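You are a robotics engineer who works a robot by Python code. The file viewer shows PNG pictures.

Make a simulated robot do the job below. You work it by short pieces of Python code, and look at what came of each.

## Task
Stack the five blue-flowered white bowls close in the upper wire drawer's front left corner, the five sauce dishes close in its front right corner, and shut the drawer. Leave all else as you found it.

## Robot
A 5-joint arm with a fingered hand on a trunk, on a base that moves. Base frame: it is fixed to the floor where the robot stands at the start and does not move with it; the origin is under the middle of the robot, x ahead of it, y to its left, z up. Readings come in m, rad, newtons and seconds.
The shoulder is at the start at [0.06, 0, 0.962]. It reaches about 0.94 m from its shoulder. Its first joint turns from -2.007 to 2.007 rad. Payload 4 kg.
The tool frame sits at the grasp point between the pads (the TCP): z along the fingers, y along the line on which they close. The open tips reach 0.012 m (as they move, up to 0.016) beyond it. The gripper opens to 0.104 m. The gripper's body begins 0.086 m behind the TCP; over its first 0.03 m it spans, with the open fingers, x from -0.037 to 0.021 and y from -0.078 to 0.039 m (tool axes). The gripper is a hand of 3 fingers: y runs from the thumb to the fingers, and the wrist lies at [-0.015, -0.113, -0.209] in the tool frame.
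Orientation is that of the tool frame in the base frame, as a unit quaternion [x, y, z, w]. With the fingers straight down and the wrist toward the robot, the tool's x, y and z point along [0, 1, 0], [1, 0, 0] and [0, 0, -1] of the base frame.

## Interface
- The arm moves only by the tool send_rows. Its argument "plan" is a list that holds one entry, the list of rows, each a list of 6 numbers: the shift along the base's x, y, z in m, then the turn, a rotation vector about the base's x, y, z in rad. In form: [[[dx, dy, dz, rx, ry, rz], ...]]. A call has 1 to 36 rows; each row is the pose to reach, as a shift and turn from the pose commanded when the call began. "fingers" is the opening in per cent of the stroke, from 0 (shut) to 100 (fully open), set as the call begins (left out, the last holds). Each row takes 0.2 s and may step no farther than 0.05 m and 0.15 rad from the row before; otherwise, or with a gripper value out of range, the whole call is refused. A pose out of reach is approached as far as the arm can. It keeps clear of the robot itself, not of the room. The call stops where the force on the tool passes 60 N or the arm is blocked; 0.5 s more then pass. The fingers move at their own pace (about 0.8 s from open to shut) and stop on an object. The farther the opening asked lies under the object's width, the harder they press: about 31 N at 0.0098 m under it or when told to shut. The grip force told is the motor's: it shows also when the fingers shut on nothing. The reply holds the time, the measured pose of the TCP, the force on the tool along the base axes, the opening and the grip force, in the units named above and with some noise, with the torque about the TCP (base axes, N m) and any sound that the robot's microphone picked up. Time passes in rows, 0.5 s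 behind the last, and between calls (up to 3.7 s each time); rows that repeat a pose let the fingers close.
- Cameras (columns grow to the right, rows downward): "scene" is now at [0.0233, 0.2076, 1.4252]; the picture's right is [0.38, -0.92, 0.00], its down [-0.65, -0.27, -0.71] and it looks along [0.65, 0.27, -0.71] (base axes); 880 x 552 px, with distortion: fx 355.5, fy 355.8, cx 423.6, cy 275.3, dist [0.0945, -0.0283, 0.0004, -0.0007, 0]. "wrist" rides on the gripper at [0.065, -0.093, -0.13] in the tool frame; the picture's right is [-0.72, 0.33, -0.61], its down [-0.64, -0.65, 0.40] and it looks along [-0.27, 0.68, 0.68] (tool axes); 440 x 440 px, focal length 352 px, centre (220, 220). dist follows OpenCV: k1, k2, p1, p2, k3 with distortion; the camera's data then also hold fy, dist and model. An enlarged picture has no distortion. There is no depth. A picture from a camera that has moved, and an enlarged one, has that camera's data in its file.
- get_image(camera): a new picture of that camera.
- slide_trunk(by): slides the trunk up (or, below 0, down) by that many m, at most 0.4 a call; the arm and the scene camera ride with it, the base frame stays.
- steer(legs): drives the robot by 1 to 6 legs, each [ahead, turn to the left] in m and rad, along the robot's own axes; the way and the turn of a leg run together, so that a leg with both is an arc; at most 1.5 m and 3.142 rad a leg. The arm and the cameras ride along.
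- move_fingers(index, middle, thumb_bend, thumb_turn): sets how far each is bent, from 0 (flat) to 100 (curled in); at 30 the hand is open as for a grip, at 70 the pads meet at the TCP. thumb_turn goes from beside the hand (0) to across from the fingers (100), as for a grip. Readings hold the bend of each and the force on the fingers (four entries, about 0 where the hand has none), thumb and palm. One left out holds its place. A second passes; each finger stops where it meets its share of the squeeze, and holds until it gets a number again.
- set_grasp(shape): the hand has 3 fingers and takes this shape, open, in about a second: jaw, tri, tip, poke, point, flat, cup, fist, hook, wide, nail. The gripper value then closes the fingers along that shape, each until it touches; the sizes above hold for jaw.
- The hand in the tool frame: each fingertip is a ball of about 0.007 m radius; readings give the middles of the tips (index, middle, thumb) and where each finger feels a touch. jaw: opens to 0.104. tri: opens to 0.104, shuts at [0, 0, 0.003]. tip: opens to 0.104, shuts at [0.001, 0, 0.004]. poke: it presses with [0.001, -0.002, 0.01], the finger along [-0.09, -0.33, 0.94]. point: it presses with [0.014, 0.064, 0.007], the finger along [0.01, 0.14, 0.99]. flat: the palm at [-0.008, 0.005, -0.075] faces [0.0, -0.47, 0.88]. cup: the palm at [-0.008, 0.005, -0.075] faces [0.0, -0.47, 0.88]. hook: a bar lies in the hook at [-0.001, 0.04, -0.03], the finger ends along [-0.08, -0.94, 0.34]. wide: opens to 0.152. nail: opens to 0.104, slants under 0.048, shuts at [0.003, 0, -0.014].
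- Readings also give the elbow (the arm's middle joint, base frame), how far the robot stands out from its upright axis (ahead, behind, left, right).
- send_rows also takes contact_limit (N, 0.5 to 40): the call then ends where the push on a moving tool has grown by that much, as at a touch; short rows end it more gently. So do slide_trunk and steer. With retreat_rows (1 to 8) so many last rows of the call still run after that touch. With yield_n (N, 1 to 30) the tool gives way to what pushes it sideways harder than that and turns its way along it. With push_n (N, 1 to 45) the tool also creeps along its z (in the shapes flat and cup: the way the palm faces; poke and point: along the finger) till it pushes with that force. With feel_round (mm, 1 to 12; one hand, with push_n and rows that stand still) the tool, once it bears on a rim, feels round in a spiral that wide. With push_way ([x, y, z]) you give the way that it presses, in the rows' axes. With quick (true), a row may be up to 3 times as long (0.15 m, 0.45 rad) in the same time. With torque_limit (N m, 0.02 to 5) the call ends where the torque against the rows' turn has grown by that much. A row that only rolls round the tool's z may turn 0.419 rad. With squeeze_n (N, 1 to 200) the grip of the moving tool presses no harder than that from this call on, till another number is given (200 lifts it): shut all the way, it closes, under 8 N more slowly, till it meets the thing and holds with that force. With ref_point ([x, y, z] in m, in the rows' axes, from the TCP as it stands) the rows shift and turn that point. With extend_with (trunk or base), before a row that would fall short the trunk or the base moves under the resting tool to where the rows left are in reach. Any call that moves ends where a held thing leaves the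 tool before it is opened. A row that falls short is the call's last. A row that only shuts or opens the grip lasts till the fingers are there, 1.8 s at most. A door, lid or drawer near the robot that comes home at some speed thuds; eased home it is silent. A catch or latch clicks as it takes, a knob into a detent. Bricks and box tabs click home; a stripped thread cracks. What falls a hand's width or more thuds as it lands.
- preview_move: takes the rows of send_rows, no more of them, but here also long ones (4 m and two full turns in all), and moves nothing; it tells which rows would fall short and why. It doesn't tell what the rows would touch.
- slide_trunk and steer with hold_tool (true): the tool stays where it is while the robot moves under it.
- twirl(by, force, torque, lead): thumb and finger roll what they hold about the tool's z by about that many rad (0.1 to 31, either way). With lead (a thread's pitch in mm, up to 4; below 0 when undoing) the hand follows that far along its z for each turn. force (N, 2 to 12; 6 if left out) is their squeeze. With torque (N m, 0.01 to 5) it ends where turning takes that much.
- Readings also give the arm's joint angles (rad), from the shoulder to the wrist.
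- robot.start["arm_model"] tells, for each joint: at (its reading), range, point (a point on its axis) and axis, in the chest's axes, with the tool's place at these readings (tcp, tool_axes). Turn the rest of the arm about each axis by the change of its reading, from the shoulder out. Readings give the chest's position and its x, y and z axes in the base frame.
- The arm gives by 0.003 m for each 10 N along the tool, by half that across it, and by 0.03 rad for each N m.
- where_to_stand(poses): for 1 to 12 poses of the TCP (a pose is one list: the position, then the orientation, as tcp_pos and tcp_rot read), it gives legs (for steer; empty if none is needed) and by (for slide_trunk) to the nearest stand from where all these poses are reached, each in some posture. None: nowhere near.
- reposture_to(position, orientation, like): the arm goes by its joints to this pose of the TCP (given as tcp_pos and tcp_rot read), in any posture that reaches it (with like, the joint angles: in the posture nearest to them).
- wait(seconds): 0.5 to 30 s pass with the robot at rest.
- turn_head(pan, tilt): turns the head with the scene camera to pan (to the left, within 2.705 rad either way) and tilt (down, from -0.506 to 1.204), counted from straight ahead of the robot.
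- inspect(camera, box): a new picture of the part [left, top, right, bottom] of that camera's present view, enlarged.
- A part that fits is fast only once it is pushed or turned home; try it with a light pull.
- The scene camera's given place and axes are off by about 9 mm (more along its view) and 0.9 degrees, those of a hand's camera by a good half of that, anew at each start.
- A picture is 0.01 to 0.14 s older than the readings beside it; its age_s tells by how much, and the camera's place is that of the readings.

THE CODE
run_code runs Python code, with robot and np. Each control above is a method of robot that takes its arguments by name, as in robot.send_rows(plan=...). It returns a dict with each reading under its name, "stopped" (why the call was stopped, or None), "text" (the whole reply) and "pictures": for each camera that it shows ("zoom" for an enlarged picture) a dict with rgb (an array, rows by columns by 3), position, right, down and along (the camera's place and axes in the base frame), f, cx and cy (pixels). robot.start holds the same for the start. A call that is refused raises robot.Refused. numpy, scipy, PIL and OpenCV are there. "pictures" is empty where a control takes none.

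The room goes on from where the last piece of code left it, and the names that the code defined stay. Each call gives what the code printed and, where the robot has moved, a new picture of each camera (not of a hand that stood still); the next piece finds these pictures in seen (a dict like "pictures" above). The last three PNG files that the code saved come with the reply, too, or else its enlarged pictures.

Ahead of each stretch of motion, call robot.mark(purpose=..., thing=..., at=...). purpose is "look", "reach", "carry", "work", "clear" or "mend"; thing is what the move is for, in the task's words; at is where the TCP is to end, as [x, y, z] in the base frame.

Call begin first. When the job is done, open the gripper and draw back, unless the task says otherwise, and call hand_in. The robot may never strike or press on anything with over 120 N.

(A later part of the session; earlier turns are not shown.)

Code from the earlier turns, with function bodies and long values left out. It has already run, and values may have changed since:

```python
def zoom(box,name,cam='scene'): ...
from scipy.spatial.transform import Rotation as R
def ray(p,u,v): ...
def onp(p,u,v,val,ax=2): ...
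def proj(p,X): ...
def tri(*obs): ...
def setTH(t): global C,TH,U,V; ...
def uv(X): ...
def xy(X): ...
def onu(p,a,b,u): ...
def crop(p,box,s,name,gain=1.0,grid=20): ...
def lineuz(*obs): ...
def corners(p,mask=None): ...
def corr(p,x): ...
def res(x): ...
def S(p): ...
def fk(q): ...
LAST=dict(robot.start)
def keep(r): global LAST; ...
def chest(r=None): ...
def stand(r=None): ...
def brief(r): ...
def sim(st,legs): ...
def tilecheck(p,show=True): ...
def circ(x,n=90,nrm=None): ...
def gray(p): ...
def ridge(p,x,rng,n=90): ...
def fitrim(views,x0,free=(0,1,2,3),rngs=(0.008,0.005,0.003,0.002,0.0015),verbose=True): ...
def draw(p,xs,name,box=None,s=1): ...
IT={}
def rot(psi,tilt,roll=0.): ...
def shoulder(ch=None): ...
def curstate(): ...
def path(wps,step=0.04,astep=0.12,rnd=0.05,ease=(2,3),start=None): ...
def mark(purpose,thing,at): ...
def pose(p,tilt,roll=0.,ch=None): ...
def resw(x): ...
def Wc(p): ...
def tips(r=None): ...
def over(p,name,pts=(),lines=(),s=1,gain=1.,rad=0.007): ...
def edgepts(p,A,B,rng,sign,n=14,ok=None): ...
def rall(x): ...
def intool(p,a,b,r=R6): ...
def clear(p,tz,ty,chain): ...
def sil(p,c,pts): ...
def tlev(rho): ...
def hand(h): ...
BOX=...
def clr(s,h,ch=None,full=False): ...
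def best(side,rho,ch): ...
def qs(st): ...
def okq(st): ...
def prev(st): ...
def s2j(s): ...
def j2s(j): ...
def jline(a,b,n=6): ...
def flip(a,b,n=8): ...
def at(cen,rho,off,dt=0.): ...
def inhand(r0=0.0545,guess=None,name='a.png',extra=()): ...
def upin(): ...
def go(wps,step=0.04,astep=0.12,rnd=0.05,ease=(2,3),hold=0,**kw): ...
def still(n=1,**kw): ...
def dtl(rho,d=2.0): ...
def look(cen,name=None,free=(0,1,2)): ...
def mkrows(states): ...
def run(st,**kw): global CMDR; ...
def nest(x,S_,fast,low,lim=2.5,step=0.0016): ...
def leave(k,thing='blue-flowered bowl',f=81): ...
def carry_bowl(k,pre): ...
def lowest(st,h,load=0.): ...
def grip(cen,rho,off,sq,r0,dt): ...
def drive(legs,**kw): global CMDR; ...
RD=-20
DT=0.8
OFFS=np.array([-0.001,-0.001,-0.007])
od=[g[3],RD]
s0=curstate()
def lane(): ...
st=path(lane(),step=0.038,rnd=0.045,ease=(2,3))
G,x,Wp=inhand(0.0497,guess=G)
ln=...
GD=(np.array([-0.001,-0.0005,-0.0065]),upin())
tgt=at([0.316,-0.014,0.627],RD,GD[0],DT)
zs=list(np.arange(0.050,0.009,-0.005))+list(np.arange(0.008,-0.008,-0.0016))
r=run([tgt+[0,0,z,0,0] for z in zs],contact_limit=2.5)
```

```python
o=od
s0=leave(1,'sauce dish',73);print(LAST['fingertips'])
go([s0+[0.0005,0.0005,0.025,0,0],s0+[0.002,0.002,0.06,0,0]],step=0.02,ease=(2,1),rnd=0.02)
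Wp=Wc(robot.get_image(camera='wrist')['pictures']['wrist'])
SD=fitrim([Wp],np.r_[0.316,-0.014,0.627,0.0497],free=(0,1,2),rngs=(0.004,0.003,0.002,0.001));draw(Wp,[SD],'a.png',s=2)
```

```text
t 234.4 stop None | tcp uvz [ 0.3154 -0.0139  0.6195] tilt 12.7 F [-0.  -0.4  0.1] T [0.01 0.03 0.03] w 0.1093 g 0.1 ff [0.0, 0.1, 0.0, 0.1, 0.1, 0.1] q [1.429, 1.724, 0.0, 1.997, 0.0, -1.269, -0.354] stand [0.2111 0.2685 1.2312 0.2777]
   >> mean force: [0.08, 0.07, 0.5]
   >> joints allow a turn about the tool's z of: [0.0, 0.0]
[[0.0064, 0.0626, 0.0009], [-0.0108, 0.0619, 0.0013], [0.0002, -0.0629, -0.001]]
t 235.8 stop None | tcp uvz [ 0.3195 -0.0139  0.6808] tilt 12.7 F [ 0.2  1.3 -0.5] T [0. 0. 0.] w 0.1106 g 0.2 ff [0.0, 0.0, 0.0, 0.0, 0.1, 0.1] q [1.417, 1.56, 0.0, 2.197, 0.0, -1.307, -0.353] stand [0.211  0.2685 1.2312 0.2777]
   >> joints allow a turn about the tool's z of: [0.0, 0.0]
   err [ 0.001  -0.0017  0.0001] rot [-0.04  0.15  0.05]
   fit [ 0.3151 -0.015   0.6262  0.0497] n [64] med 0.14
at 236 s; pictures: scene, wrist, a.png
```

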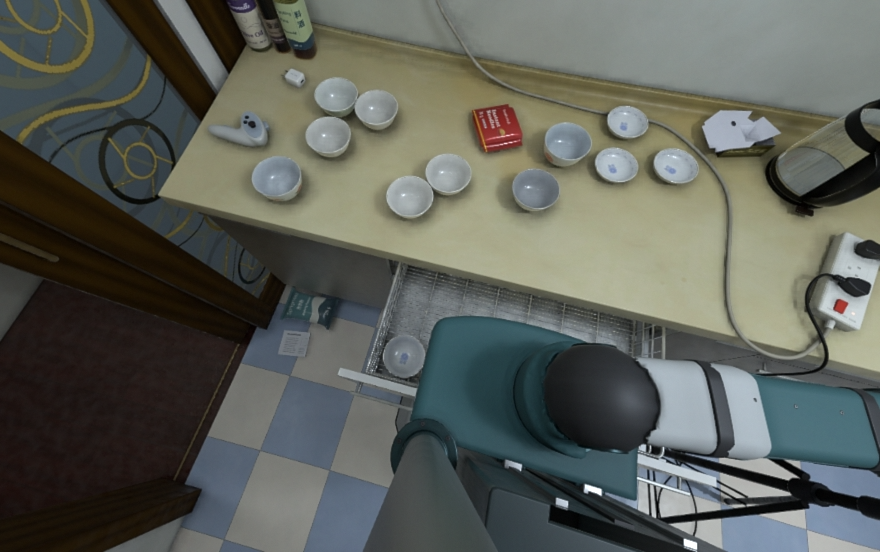

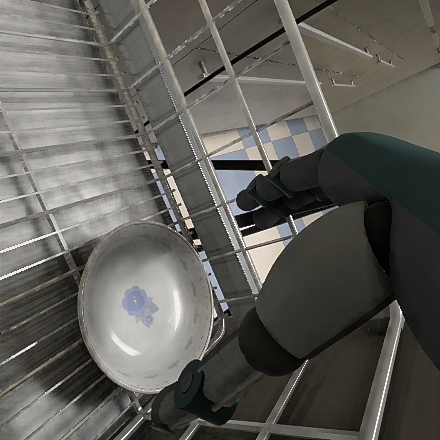

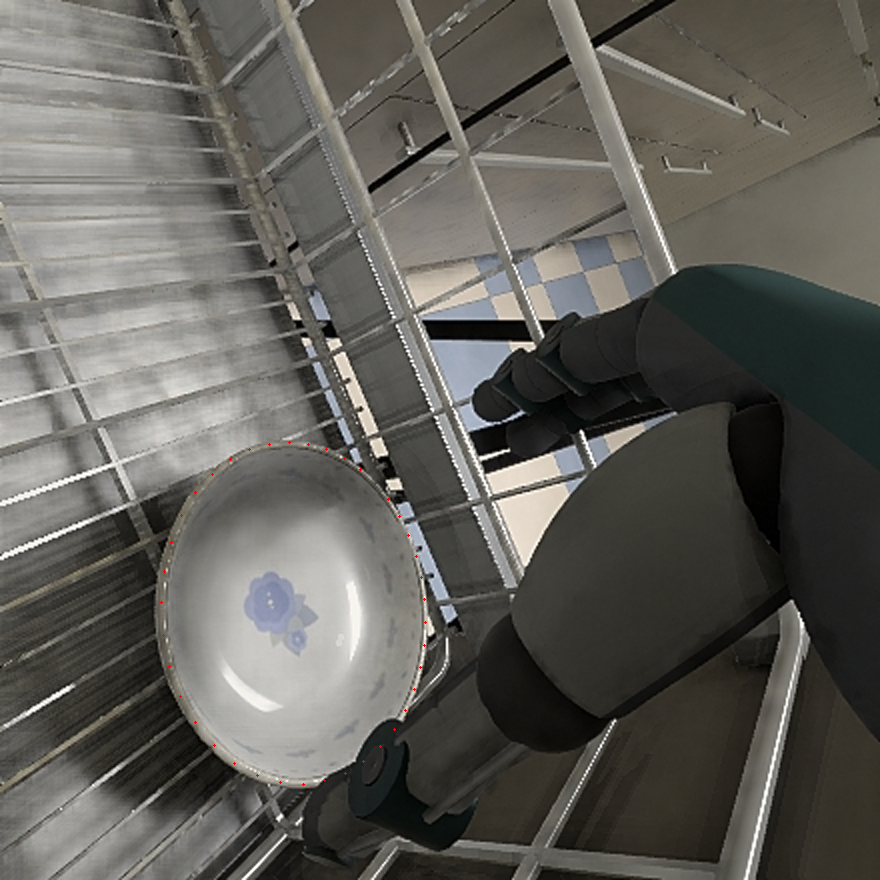

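```python
def fetch_dish(k,key,pre=(),f=75):
    d=IT[key]+[-0.001,0.002,0,0];g=at(d,RD,OFFS,DT)
    mark('reach','sauce dish %d'%k,g)
    dr=g[:2]-[0.50,-0.08];dr/=np.linalg.norm(dr)
    wp=list(pre)+[[0.328,-0.012,0.775,*od],[0.365,-0.07,0.85,*od],[0.425,-0.095,0.955,*od],[0.56,-0.075,0.975,*od],g+[-0.015*dr[0],-0.015*dr[1],0.065,0,0],g+[0,0,0.028,0,0]]
    st=path(wp,step=0.045,rnd=0.045,ease=(3 if pre else 1,3));print(len(st),[clr(s,0.064) for s in st[:8]],lowest(st,0.064)[:-2].min())
    run(st,**({'fingers':f} if f else {}))
    x=look(d,'a.png');assert np.abs(x-d).max()<0.005,x-d
    return grip([x[0],x[1],(x[2]+0.911)/2],RD,OFFS,9,0.0497,DT)
G,x,Wp=fetch_dish(2,'D3')
```

```text
21 [0.0035, 0.0103, 0.041, 0.0673, 0.0865, 0.0862, 0.0761, 0.072] 0.951
t 240.3 stop None | tcp uvz [ 0.9165 -0.0009  0.9319] tilt 12.8 F [ 0.  0. -1.] T [0.04 0.02 0.02] w 0.1137 g 0.0 ff [0.0, 0.0, 0.0, 0.1, 0.0, 0.1] q [0.405, 1.031, 0.0, 1.365, 0.0, 0.056, -0.354] stand [0.2113 0.2686 1.2312 0.2777]
   >> joints allow a turn about the tool's z of: [0.0, 0.0]
   err [-0.0005  0.0007 -0.0001] rot [-0.19  0.15  0.12]
   fit [ 0.9157 -0.0003  0.911   0.0497] n [59] med 0.14
   vs expected [-0.0002  0.0006 -0.    ]
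t 241.2 stop None | tcp uvz [ 0.9172 -0.0008  0.9039] tilt 12.7 F [-0.5  0.3  0.5] T [0.01 0.01 0.01] w 0.1137 g 0.1 ff [0.0, 0.0, 0.1, 0.0, 0.0, 0.0] q [0.405, 1.093, 0.0, 1.339, 0.0, 0.021, -0.353] stand [0.2113 0.2685 1.2312 0.2777]
   >> joints allow a turn about the tool's z of: [0.0, 0.0]
   err [ 0.0004  0.0002 -0.0001] rot [-0.12  0.06  0.11]
t 242.3 stop None | tcp uvz [ 0.9173 -0.0009  0.9043] tilt 12.7 F [ 0.8 -0.  -0.1] T [-0.01  0.07 -0.02] w 0.1025 g 7.4 ff [0.0, 1.0, 0.0, 0.0, 0.7, 0.0] q [0.405, 1.093, 0.0, 1.339, 0.0, 0.021, -0.353] stand [0.2112 0.2685 1.2312 0.2777]
   >> mean force: [-0.11, -0.07, 0.31]
   >> touch: [-, [-0.0101, 0.0467, -0.0014], [0.0022, -0.0521, -0.0068]]
   >> joints allow a turn about the tool's z of: [0.0, 0.0]
t 243.1 stop None | tcp uvz [ 0.9172 -0.0018  0.9058] tilt 12.7 F [0.3 0.5 0.8] T [ 0.07  0.02 -0.02] w 0.1 g 9.0 ff [7.7, 5.4, 0.0, 0.1, 10.6, 0.0] q [0.403, 1.091, 0.0, 1.337, 0.0, 0.023, -0.353] stand [0.2112 0.2685 1.2312 0.2777]
   >> mean force: [-0.02, 0.01, 1.28]
   >> touch: [[0.007, 0.0495, -0.0058], [-0.0097, 0.0473, 0.0], [0.0015, -0.0506, -0.0059]]
   >> joints allow a turn about the tool's z of: [0.0, 0.0]
[[0.0057, 0.0581, 0.003], [-0.0101, 0.0511, 0.0044], [0.0008, -0.059, 0.0019]]
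   fit [ 0.9162 -0.      0.9095  0.0497 -0.0063  0.0022] n [54] med 0.1
   in hand: centre [ 0.0008 -0.0012 -0.004 ] normal [-0.2137  0.0172 -0.9767] tilt in room 0.4 deg [-0.4  0.1]
at 243 s; pictures: scene, wrist, a.png
```

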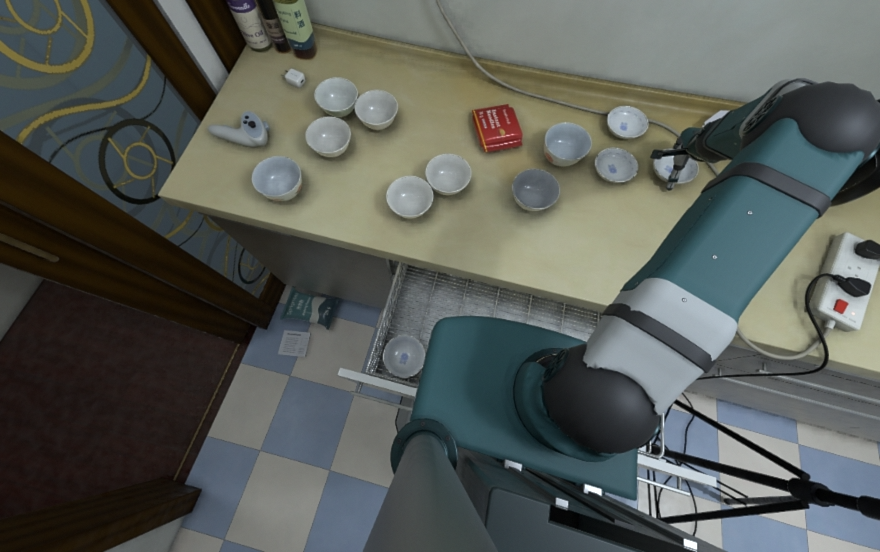

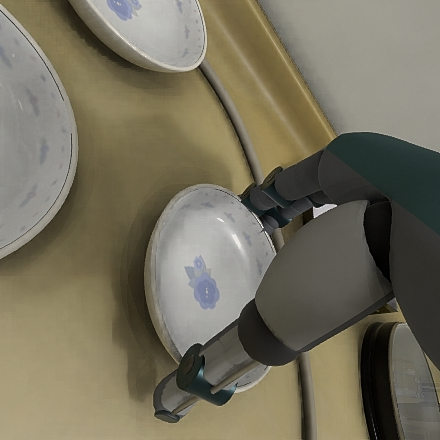

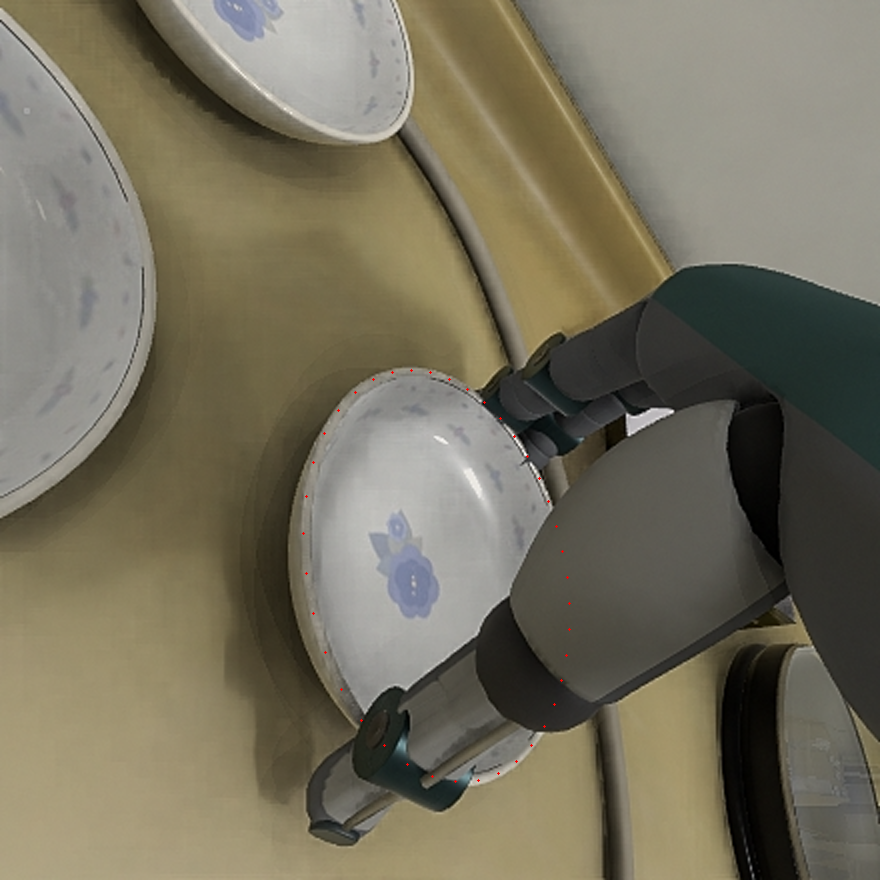

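```python
def held_ok(): return LAST['grip_force']>7 and LAST['width']>0.08 and min(LAST['finger forces'][i] for i in(0,1,4))>1
def carry_dish(k,pre):
    assert held_ok()
    off=np.array([np.clip(G[0][0],-0.003,0.002),-0.0007,-0.006])
    t=at([SD[0],SD[1],SD[2]+0.04],RD,off,DT)
    mark('carry','sauce dish %d'%k,t-[0,0,0.03,0,0])
    wp=pre+lane()+[t+[0.003,0.001,0.05,0,0],t]
    st=path(wp,step=0.04,rnd=0.045,ease=(4,3));print(len(st),min(clr(s,0.058) for s in st),lowest(st,0.058,0.025)[4:].min())
    r=run(st);print(r['fingertips']);return off
def dishcheck(off):
    Wp=Wc(robot.get_image(camera='wrist')['pictures']['wrist'])
    c0=uv(np.array(LAST['tcp_pos'])+R.from_quat(LAST['tcp_rot']).apply(off))
    x=fitrim([Wp],np.r_[c0,0.0497,0,0],free=(0,1,2,4,5),rngs=(0.003,0.002,0.0012,0.001));print('   held rim',c0,'fit - that',x[:3]-c0,'tilt',np.degrees(x[4:]).round(1))
    draw(Wp,[np.r_[c0,0.0497],SD],'a.png',s=2);return np.r_[c0,0.0497,0,0],x
s0=curstate();s0[3:]=od
off=carry_dish(2,[s0+[-0.003,0,0.06,0,0]])
x0,x=dishcheck(off)
```

```text
26 0.0053 0.936
t 248.7 stop None | tcp uvz [ 0.3148 -0.0169  0.6598] tilt 12.9 F [-0.1 -0.6 -1.3] T [-0.02 -0.02 -0.03] w 0.0941 g 9.2 ff [4.8, 4.8, 0.1, 0.1, 9.0, 0.0] q [1.438, 1.621, 0.0, 2.124, 0.0, -1.299, -0.356] stand [0.2111 0.2685 1.2312 0.2777]
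   >> touch: [[0.0062, 0.0501, -0.004], [-0.0091, 0.0466, 0.0025], [0.0006, -0.0508, -0.0049]]
   >> joints allow a turn about the tool's z of: [0.0, 0.0]
   err [ 0.0012 -0.0004 -0.0007] rot [-0.38  0.2   0.1 ]
[[0.0059, 0.0572, 0.0023], [-0.0101, 0.0511, 0.0044], [0.0002, -0.0579, 0.0021]]
   fit [ 0.3147 -0.0147  0.6649  0.0497 -0.0301  0.1395] n [34] med 0.28
   held rim [ 0.3163 -0.0153  0.6655] fit - that [-0.0017  0.0006 -0.0006] tilt [-1.7  8. ]
at 249 s; pictures: scene, wrist, a.png
```

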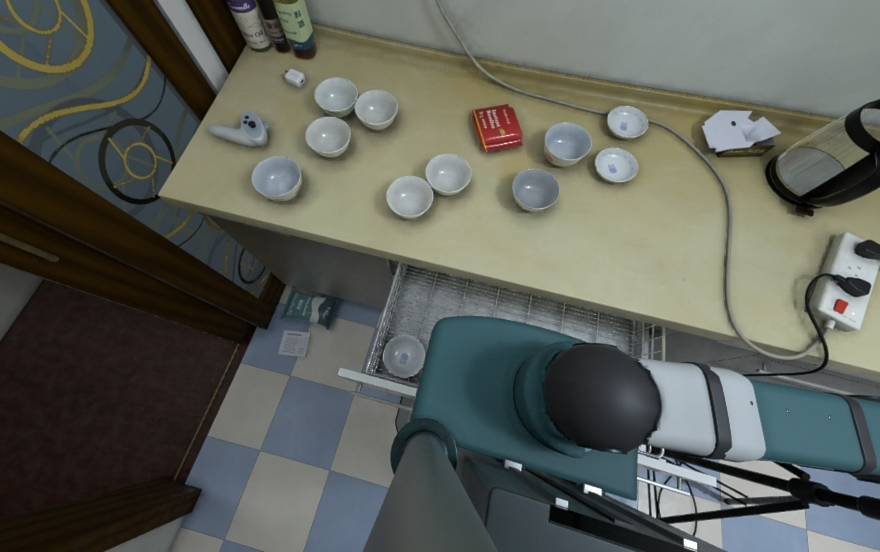

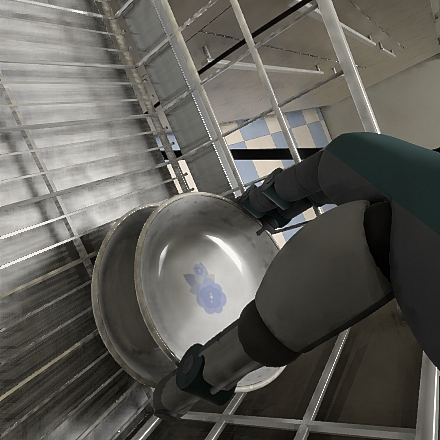

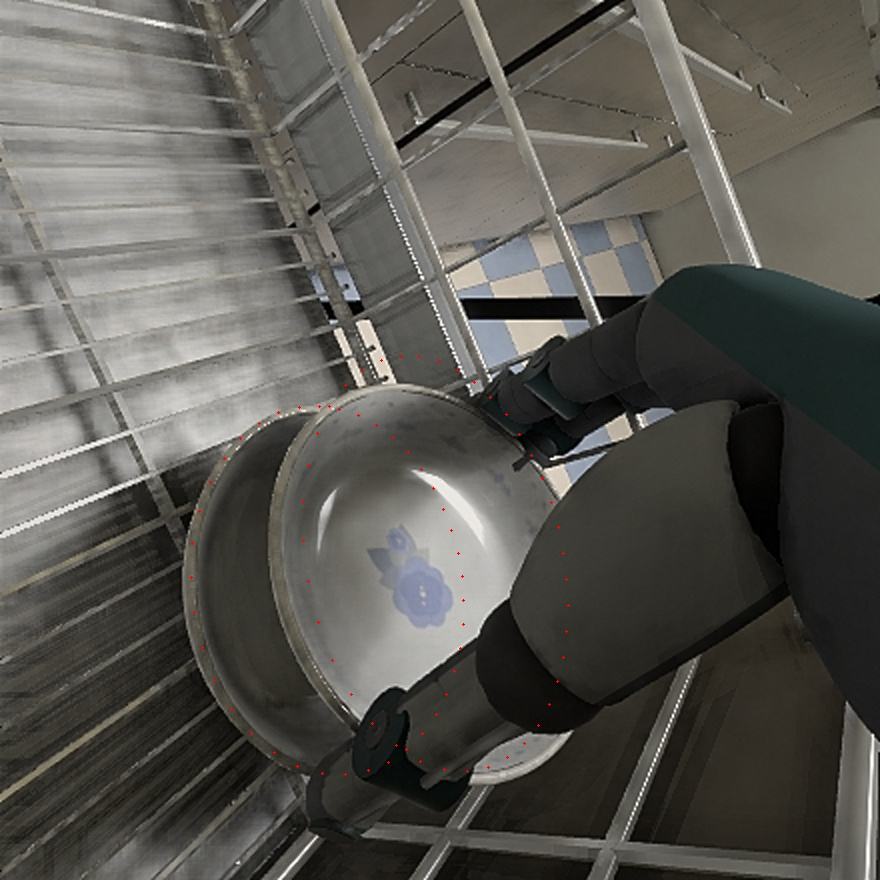

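```python
def heldfit(r0=0.0497,name='a.png',off=(0,-0.0007,-0.005),extra=()):
    Wp=Wc(robot.get_image(camera='wrist')['pictures']['wrist']);Rt=R.from_quat(LAST['tcp_rot']);p=np.array(LAST['tcp_pos']);best=None
    for a in range(-16,17,4):
        n=uv(Rt.apply([np.sin(np.radians(a)),0.014,-np.cos(np.radians(a))]));ax=np.cross([0,0,1],n);rv=ax/max(np.linalg.norm(ax),1e-9)*np.arccos(np.clip(n[2]/np.linalg.norm(n),-1,1))
        x=fitrim([Wp],np.r_[uv(p+Rt.apply(off)),r0,rv[:2]],free=(0,1,2,4,5),rngs=(0.003,0.002,0.0012,0.001),verbose=False)
        q,nn,ok,sc=ridge(Wp,x,0.001);e=np.abs(((proj(Wp,circ(x))-q)*nn).sum(1))/sc*1000;score=(ok&(e<0.35)).sum()
        if best is None or score>best[0]: best=(score,x)
    x=best[1];n=R.from_rotvec([x[4],x[5],0]).apply([0,0,1])
    print('   score',best[0],'rim',x[:3],'in hand',Rt.inv().apply(xy(x[:3])-p),Rt.inv().apply(xy(n)),'tilt %.1f'%np.degrees(np.arccos(n[2])),np.degrees(x[4:]).round(1))
    draw(Wp,[x]+list(extra),name,s=2);return x
x=heldfit(extra=[SD])
for rho in(-20,-14,-10,-5,0):
    s=at([SD[0],SD[1],0.636],rho,[0,-0.0007,-0.005],DT);print(rho,clr(s,0.0615,full=True))
```

```text
score 44 rim [ 0.3126 -0.0167  0.6613] in hand [-0.0022 -0.001  -0.0011] [ 0.0429 -0.022  -0.9988] tilt 15.5 [-8.3 13.1]
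-20 {'panel': (0.0074, 'wrist'), 'front': (0.0196, 'fl'), 'left': (0.4683, 'cam'), 'right': (0.0026, 'mD'), 'counter': (0.1603, 'cam')}
-14 {'panel': (0.0058, 'wrist'), 'front': (0.0177, 'fl'), 'left': (0.4749, 'wrist'), 'right': (0.0008, 'mD'), 'counter': (0.1531, 'cam')}
-10 {'panel': (0.0046, 'wrist'), 'front': (0.0162, 'fl'), 'left': (0.4761, 'wrist'), 'right': (0.0, 'mD'), 'counter': (0.1491, 'cam')}
-5 {'panel': (0.0028, 'wrist'), 'front': (0.0141, 'fl'), 'left': (0.4766, 'wrist'), 'right': (-0.0004, 'mD'), 'counter': (0.1448, 'cam')}
0 {'panel': (0.0009, 'wrist'), 'front': (0.0118, 'fl'), 'left': (0.476, 'wrist'), 'right': (-0.0004, 'mD'), 'counter': (0.1414, 'cam')}
at 249 s; pictures: a.png
```

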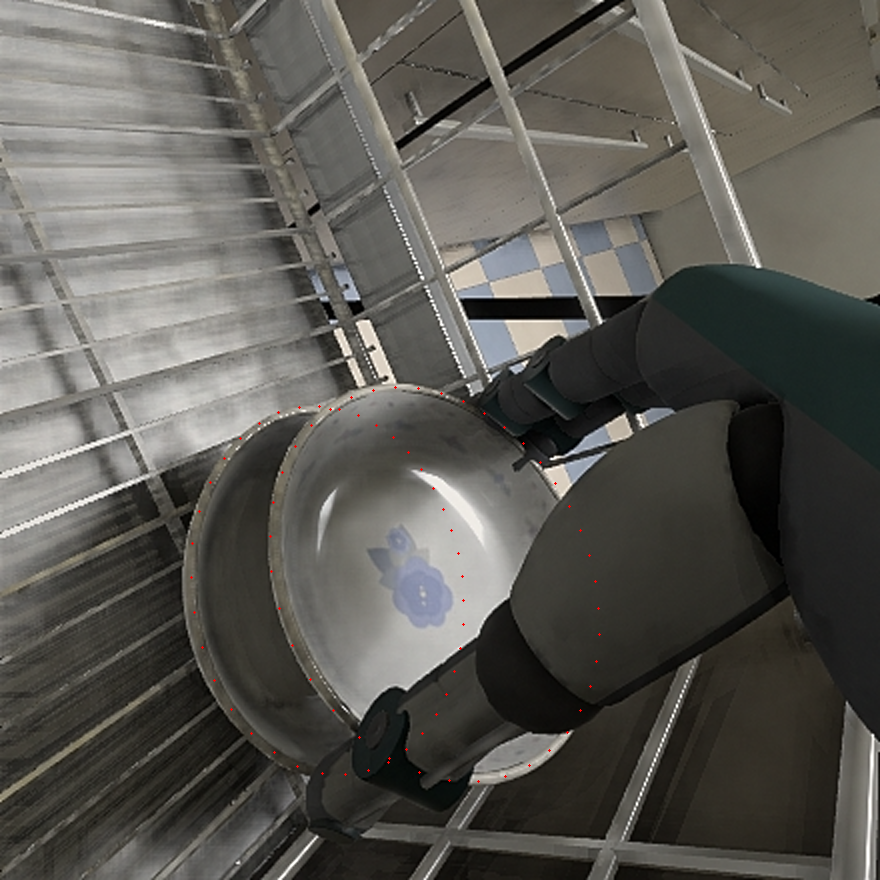

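```python
off=np.array([-0.001,-0.0007,-0.004])
t1=at([SD[0]+0.001,SD[1]+0.0005,SD[2]+0.024],-10,off,DT);t2=t1-[0,0,0.019,0,0]
go([t1],step=0.008,astep=0.06,ease=(1,1))
r=go([t2],step=0.0016,ease=(0,0),contact_limit=3);print(r['fingertips'],'rim over stack %.4f'%(uv(r['tcp_pos'])[2]+0.004-SD[2]))
x=heldfit(extra=[SD])
```

```text
t 249.9 stop None | tcp uvz [ 0.3158 -0.0149  0.6457] tilt 6.5 F [ 0.3  0.3 -1.2] T [-0.02 -0.02  0.02] w 0.0941 g 8.9 ff [4.6, 4.8, 0.0, 0.0, 8.9, 0.0] q [1.452, 1.646, 0.0, 2.086, 0.0, -1.264, -0.18] stand [0.211  0.2684 1.2312 0.2777]
   >> touch: [[0.0063, 0.0503, -0.0033], [-0.0095, 0.0472, 0.0022], [0.001, -0.0514, -0.0042]]
   >> joints allow a turn about the tool's z of: [0.0, 0.0]
   err [-0.0011  0.0001 -0.0005] rot [-0.37  0.16 -0.03]
t 252.5 stop stopped in row 11: the force on the tool changed by as much as was asked; the commanded pose now lies on the row's line, as far along as the tool got | tcp uvz [ 0.3167 -0.0144  0.6327] tilt 6.5 F [-0.  -1.1 -0.2] T [-0.03 -0.    0.01] w 0.0941 g 9.0 ff [4.8, 5.7, 0.0, 0.1, 8.7, 0.0] q [1.45, 1.682, 0.0, 2.044, 0.0, -1.258, -0.18] stand [0.211  0.2685 1.2312 0.2777]
   >> touch: [[0.0052, 0.0499, -0.0035], [-0.01, 0.0464, 0.0035], [0.0014, -0.0515, -0.0049]]
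   >> joints allow a turn about the tool's z of: [0.0, 0.0]
   >> stopped in row 11: the force on the tool changed by as much as was asked; the commanded pose now lies on the row's line, as far along as the tool got
   err [-0.0002  0.0006  0.0055] rot [-0.37  0.16 -0.03]
[[0.0051, 0.0562, 0.0028], [-0.0101, 0.0511, 0.0044], [0.0002, -0.0579, 0.0021]] rim over stack 0.0105
   score 52 rim [ 0.3158 -0.0148  0.6375] in hand [-0.0015  0.0002 -0.0047] [-0.0041  0.0202 -0.9998] tilt 6.2 [-1.6  6. ]
at 253 s; pictures: scene, wrist, a.png
```

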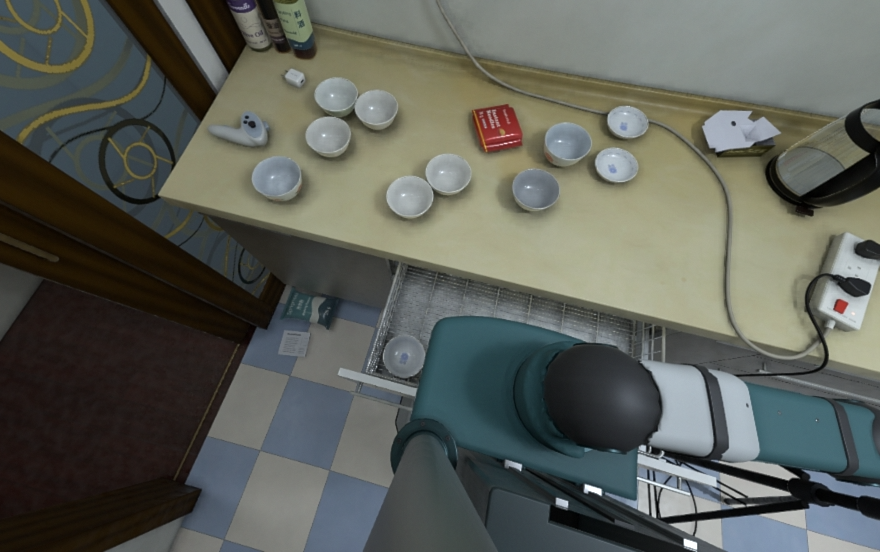

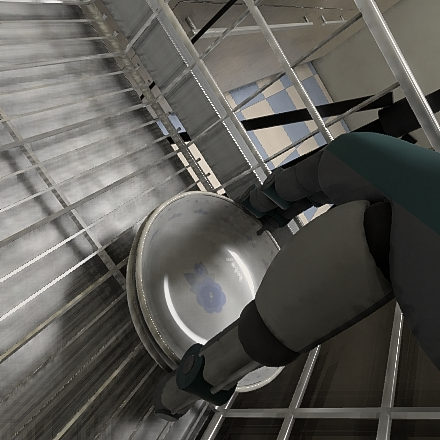

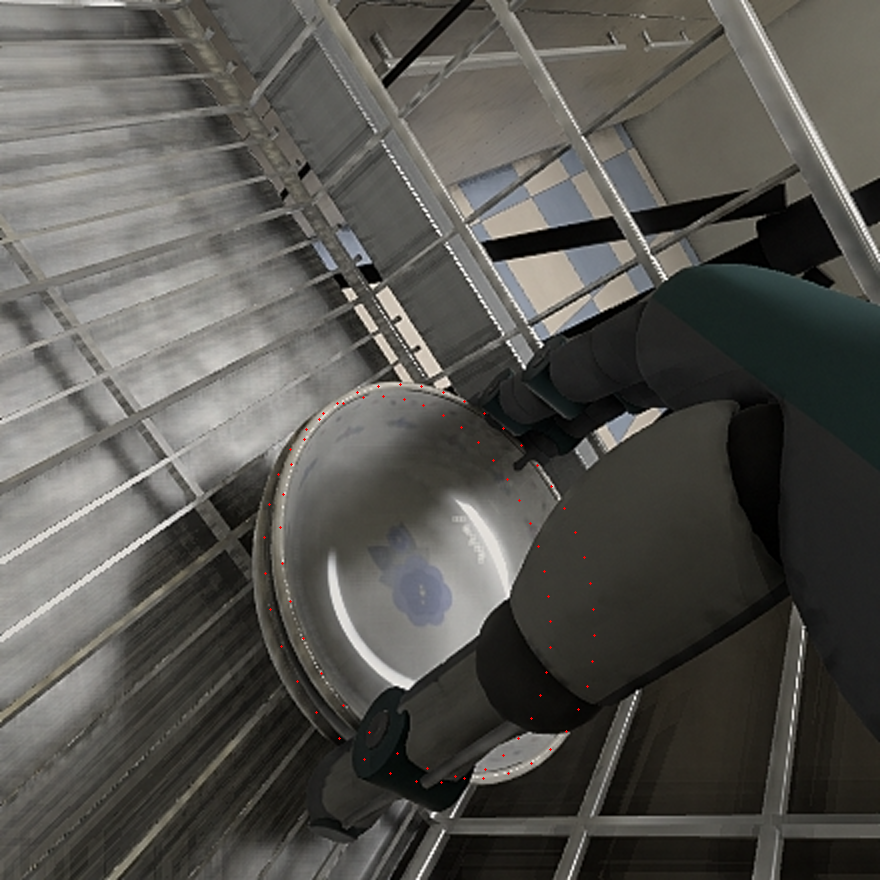

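```python
def top(zg,name='b.png'):
    Wp=Wc(robot.get_image(camera='wrist')['pictures']['wrist'])
    x=fitrim([Wp],np.r_[SD[0],SD[1],zg,0.0497,0,0],free=(0,1,2,4,5),rngs=(0.003,0.002,0.0012,0.001));print('   top tilt',np.degrees(x[4:]).round(1));draw(Wp,[x],name,s=2);return x
o=[tlev(-10)+DT,-10]
s0=leave(2,'sauce dish',73)
xt=top(0.635)
```

```text
t 253.7 stop None | tcp uvz [ 0.3166 -0.0143  0.6326] tilt 6.5 F [ 0.9  0.  -0.4] T [ 0.01 -0.    0.02] w 0.1125 g 0.1 ff [0.0, 0.0, 0.1, 0.0, 0.0, 0.0] q [1.45, 1.681, 0.0, 2.044, 0.0, -1.255, -0.18] stand [0.2111 0.2685 1.2312 0.2777]
   >> mean force: [0.1, -0.1, -0.08]
   >> joints allow a turn about the tool's z of: [0.0, 0.0]
   fit [ 0.3159 -0.015   0.6346  0.0497  0.0139  0.0221] n [51] med 0.16
   top tilt [0.8 1.3]
at 254 s; pictures: scene, wrist, b.png
```

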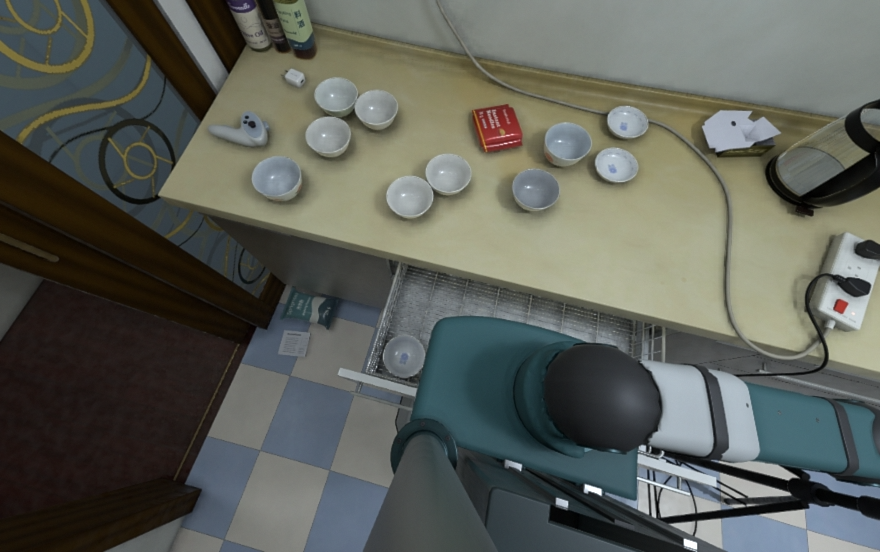

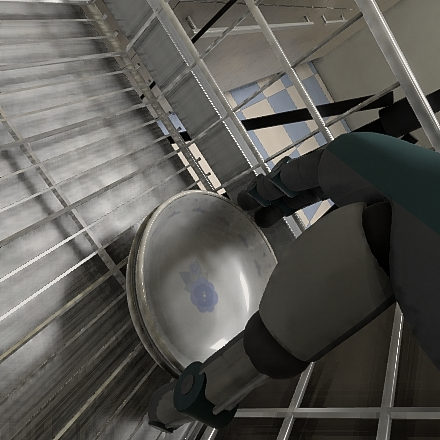

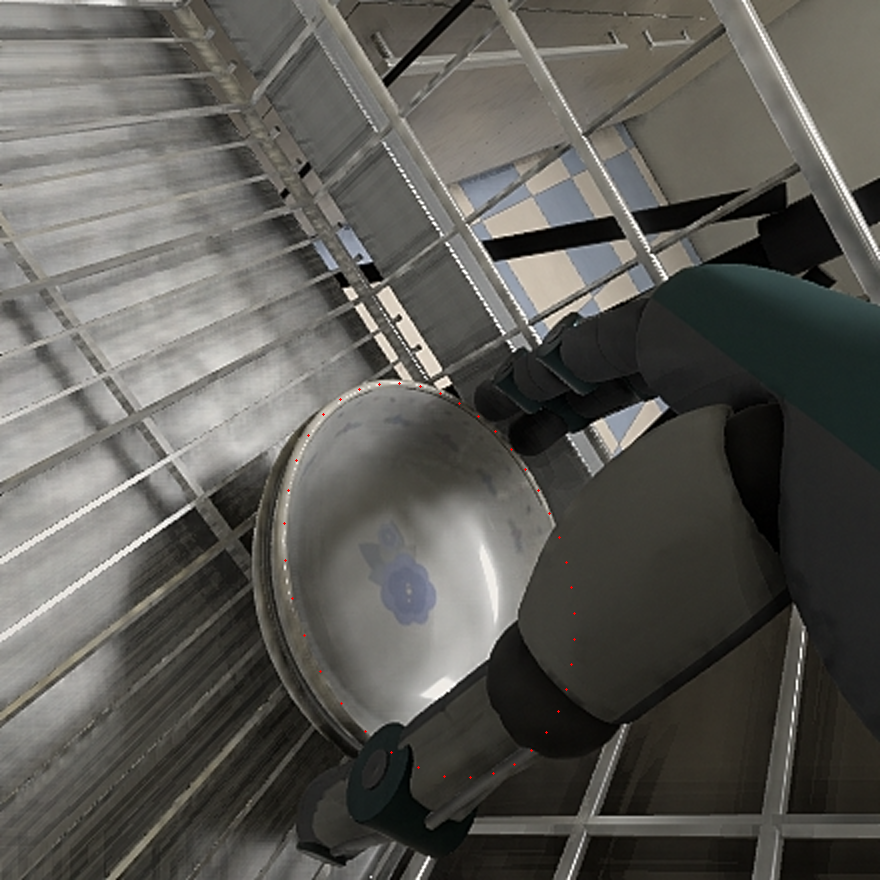

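```python
SD=np.array([0.3155,-0.015,0.6346,0.0497]);OFFS=np.array([-0.004,-0.001,-0.0075])
s0=curstate();s0[3:]=o
G,x,Wp=fetch_dish(3,'D2',pre=[s0+[0.0005,0.001,0.025,0,0],np.r_[s0[:3]+[0.004,0.004,0.08],od]],f=None)
```

```text
24 [-0.0003, 0.0011, 0.0037, 0.0106, 0.0314, 0.0621, 0.0782, 0.0916] 0.95
t 258.8 stop None | tcp uvz [0.886  0.1386 0.9301] tilt 12.6 F [-0.6  0.6 -0.9] T [ 0.01 -0.    0.01] w 0.112 g 0.1 ff [0.0, 0.0, 0.0, 0.0, 0.1, 0.1] q [0.218, 0.887, 0.0, 1.696, 0.0, -0.136, -0.349] stand [0.2113 0.2685 1.2312 0.2777]
   >> joints allow a turn about the tool's z of: [0.0, 0.0]
   err [-0.0009  0.0002 -0.0007] rot [ 0.02 -0.23 -0.13]
   fit [0.8821 0.1363 0.9131 0.0497] n [60] med 0.1
   vs expected [-0.0037  0.0002  0.0021]
t 259.8 stop None | tcp uvz [0.8827 0.1391 0.9048] tilt 12.6 F [-0.1 -0.4  0.1] T [ 0.   -0.02 -0.01] w 0.112 g 0.1 ff [0.0, 0.0, 0.1, 0.0, 0.0, 0.0] q [0.218, 0.942, 0.0, 1.686, 0.0, -0.182, -0.349] stand [0.2112 0.2685 1.2312 0.2777]
   >> joints allow a turn about the tool's z of: [0.0, 0.0]
   err [-0.0003  0.0005  0.0009] rot [ 0.02 -0.23 -0.07]
t 260.9 stop None | tcp uvz [0.8827 0.1391 0.9049] tilt 12.6 F [ 0.4 -0.4  0.2] T [0.   0.01 0.02] w 0.0969 g 9.2 ff [0.4, 2.4, 0.0, 0.0, 3.9, 0.0] q [0.218, 0.942, 0.0, 1.686, 0.0, -0.182, -0.349] stand [0.211  0.2686 1.2312 0.2777]
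   >> mean force: [-0.01, 0.3, 0.34]
   >> touch: [[0.0063, 0.0511, -0.0074], [-0.0115, 0.0508, -0.0014], [0.0004, -0.0479, -0.0074]]
   >> joints allow a turn about the tool's z of: [0.0, 0.0]
t 262.0 stop None | tcp uvz [0.8829 0.1392 0.9051] tilt 12.6 F [-0.5  0.7  2.7] T [ 0.01  0.09 -0.01] w 0.0973 g 8.9 ff [4.7, 4.9, 0.1, 0.0, 9.9, 0.1] q [0.218, 0.942, 0.0, 1.684, 0.0, -0.18, -0.349] stand [0.211  0.2687 1.2312 0.2777]
   >> mean force: [-0.2, 0.15, 1.11]
   >> touch: [[0.0062, 0.051, -0.0074], [-0.0111, 0.0519, -0.0005], [-0.0007, -0.0472, -0.0059]]
   >> joints allow a turn about the tool's z of: [0.0, 0.0]
[[0.0064, 0.059, 0.0014], [-0.0126, 0.0546, 0.0035], [0.0006, -0.0534, 0.0031]]
   fit [ 0.8856  0.1346  0.9112  0.0497 -0.0139 -0.0047] n [55] med 0.08
   in hand: centre [-0.0059  0.0025 -0.0049] normal [-0.2037  0.0135 -0.9789] tilt in room 0.8 deg [-0.8 -0.3]
at 262 s; pictures: scene, wrist, a.png
```

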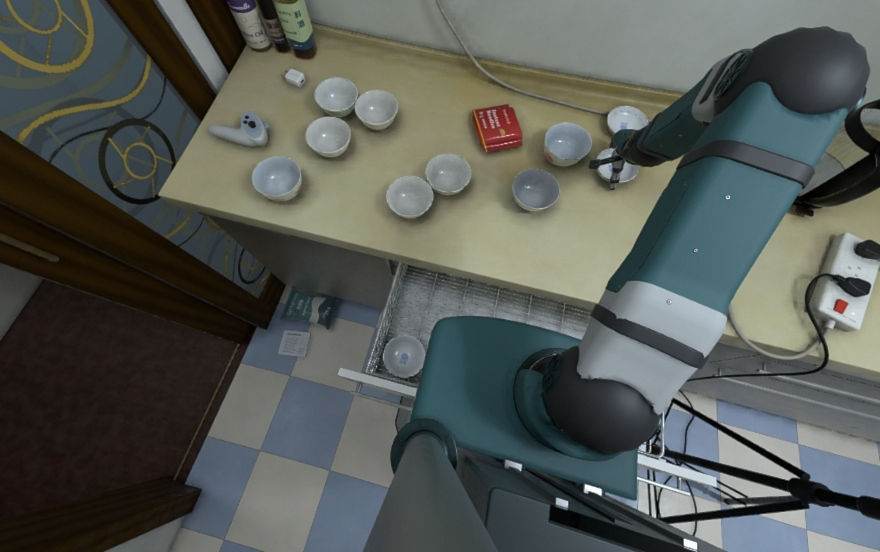

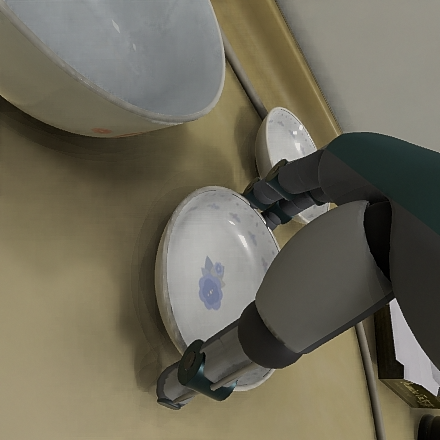

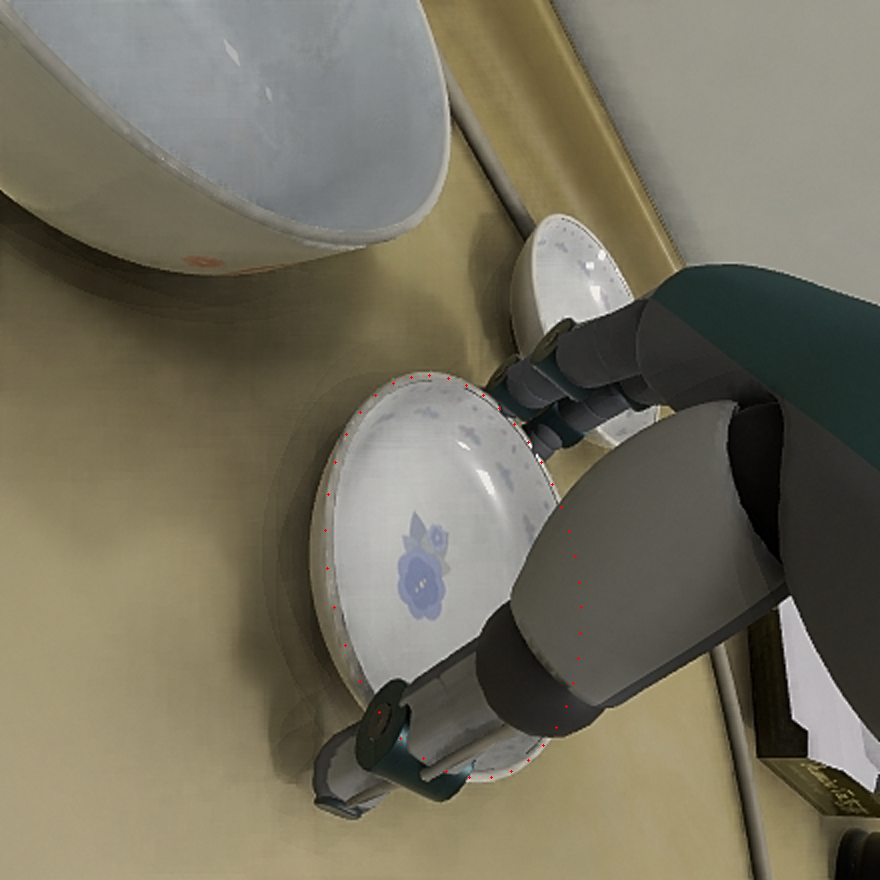

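```python
s0=curstate();s0[3:]=od
mark('carry','sauce dish 3',[0.316,-0.015,0.637])
r=go([s0+[-0.003,0,0.05,0,0],[0.70,0.02,0.96,*od]],step=0.035,rnd=0.04,ease=(4,2));print(r['fingertips'])
x=heldfit(off=(-0.005,0.002,-0.005))
```

```text
t 264.7 stop None | tcp uvz [0.7011 0.0212 0.959 ] tilt 12.7 F [ 0.7  0.1 -0.7] T [0.02 0.02 0.03] w 0.0974 g 9.5 ff [4.6, 5.3, 0.0, 0.0, 9.8, 0.0] q [0.534, 0.611, 0.0, 2.203, 0.0, -0.361, -0.351] stand [0.2111 0.2686 1.2312 0.2777]
   >> touch: [[0.0061, 0.0523, -0.006], [-0.0109, 0.0523, -0.0011], [-0.0001, -0.0473, -0.0062]]
   >> joints allow a turn about the tool's z of: [0.0, 0.0]
   err [ 0.0011  0.0012 -0.001 ] rot [-0.13 -0.02  0.2 ]
[[0.0063, 0.058, 0.0019], [-0.0111, 0.0554, 0.004], [0.0006, -0.0534, 0.0031]]
   score 36 rim [0.7014 0.0162 0.9661] in hand [-0.0062  0.0016 -0.0059] [-0.2386  0.0298 -0.9707] tilt 1.4 [1.3 0.6]
at 265 s; pictures: scene, wrist, a.png
```

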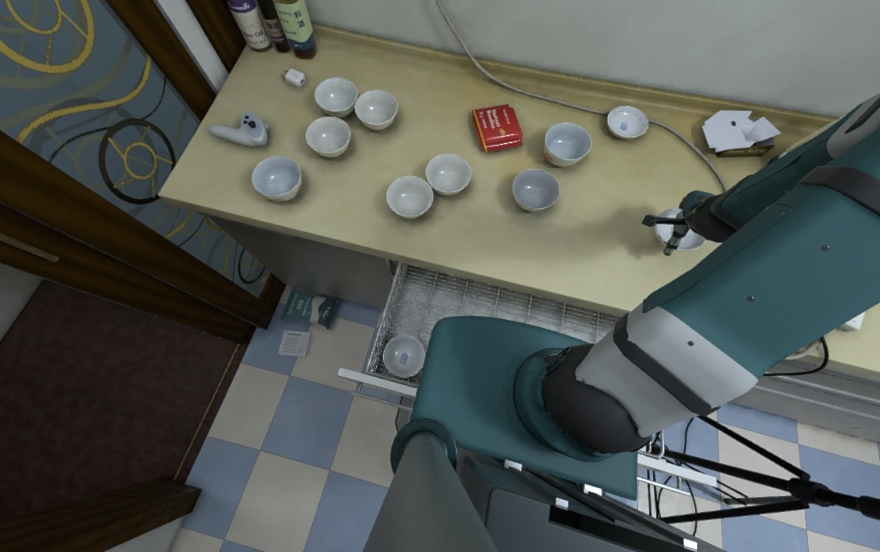

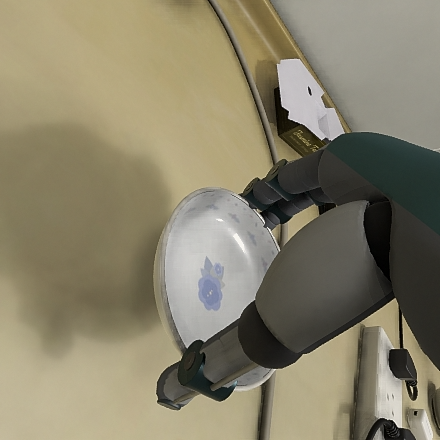

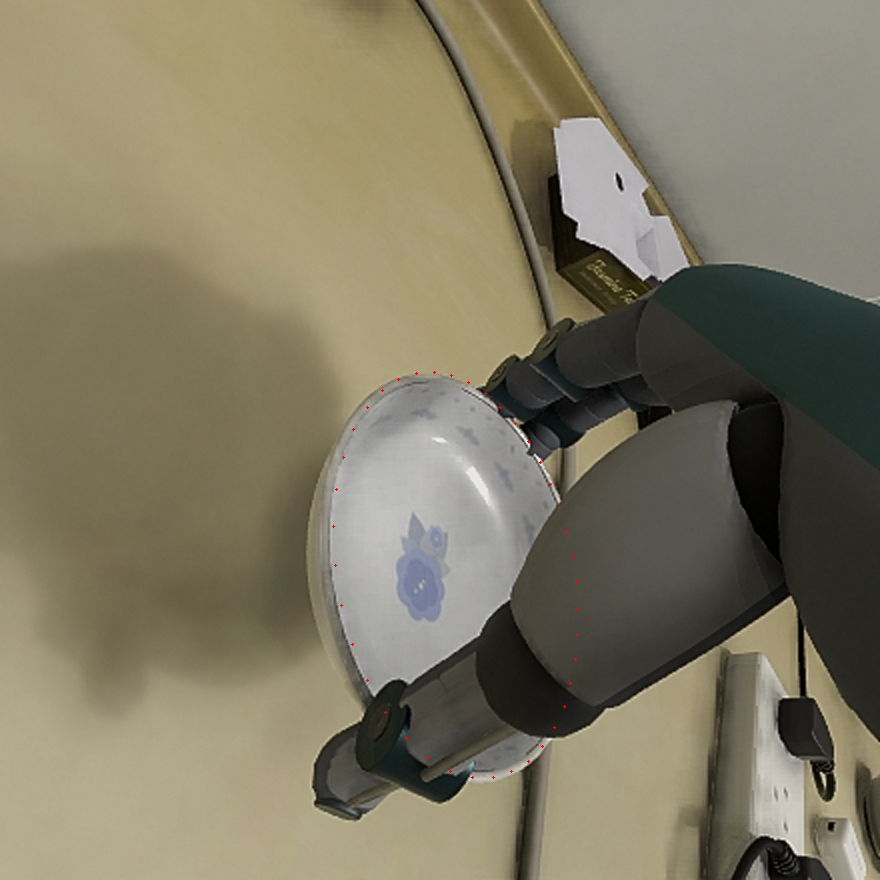

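```python
def carry_dish(k,pre,off):
    assert held_ok()
    t=at([SD[0],SD[1],SD[2]+0.038],RD,off,DT)
    mark('carry','sauce dish %d'%k,t-[0,0,0.03,0,0])
    wp=pre+lane()+[t+[0.003,0.001,0.05,0,0],t]
    st=path(wp,step=0.04,rnd=0.045,ease=(4 if pre else 2,3));print(len(st),min(clr(s,0.058) for s in st),lowest(st,0.058,0.025)[4:].min())
    r=run(st);print(r['fingertips'])
off=np.array([-0.0055,0.002,-0.006])
carry_dish(3,[],off)
x=heldfit(off=off,extra=[SD])
```

```text
19 0.0106 0.936
t 269.0 stop None | tcp uvz [ 0.3168 -0.0132  0.665 ] tilt 12.8 F [ 0.1 -0.1 -1.3] T [ 0.    0.   -0.01] w 0.0969 g 8.9 ff [3.9, 4.6, 0.0, 0.0, 8.6, 0.1] q [1.419, 1.606, 0.0, 2.147, 0.0, -1.302, -0.353] stand [0.2111 0.2685 1.2312 0.2777]
   >> touch: [[0.0067, 0.0527, -0.0047], [-0.0106, 0.051, -0.0003], [0.0001, -0.0481, -0.0058]]
   >> joints allow a turn about the tool's z of: [0.0, 0.0]
   err [-0.0016 -0.0016 -0.0005] rot [-0.16  0.14  0.07]
[[0.0063, 0.0582, 0.0028], [-0.0121, 0.0535, 0.004], [0.0005, -0.0549, 0.0031]]
   score 34 rim [ 0.3149 -0.0198  0.6699] in hand [-0.0054  0.0053 -0.0038] [-0.18   -0.0041 -0.9837] tilt 2.6 [-2.   1.7]
at 269 s; pictures: scene, wrist, a.png
```

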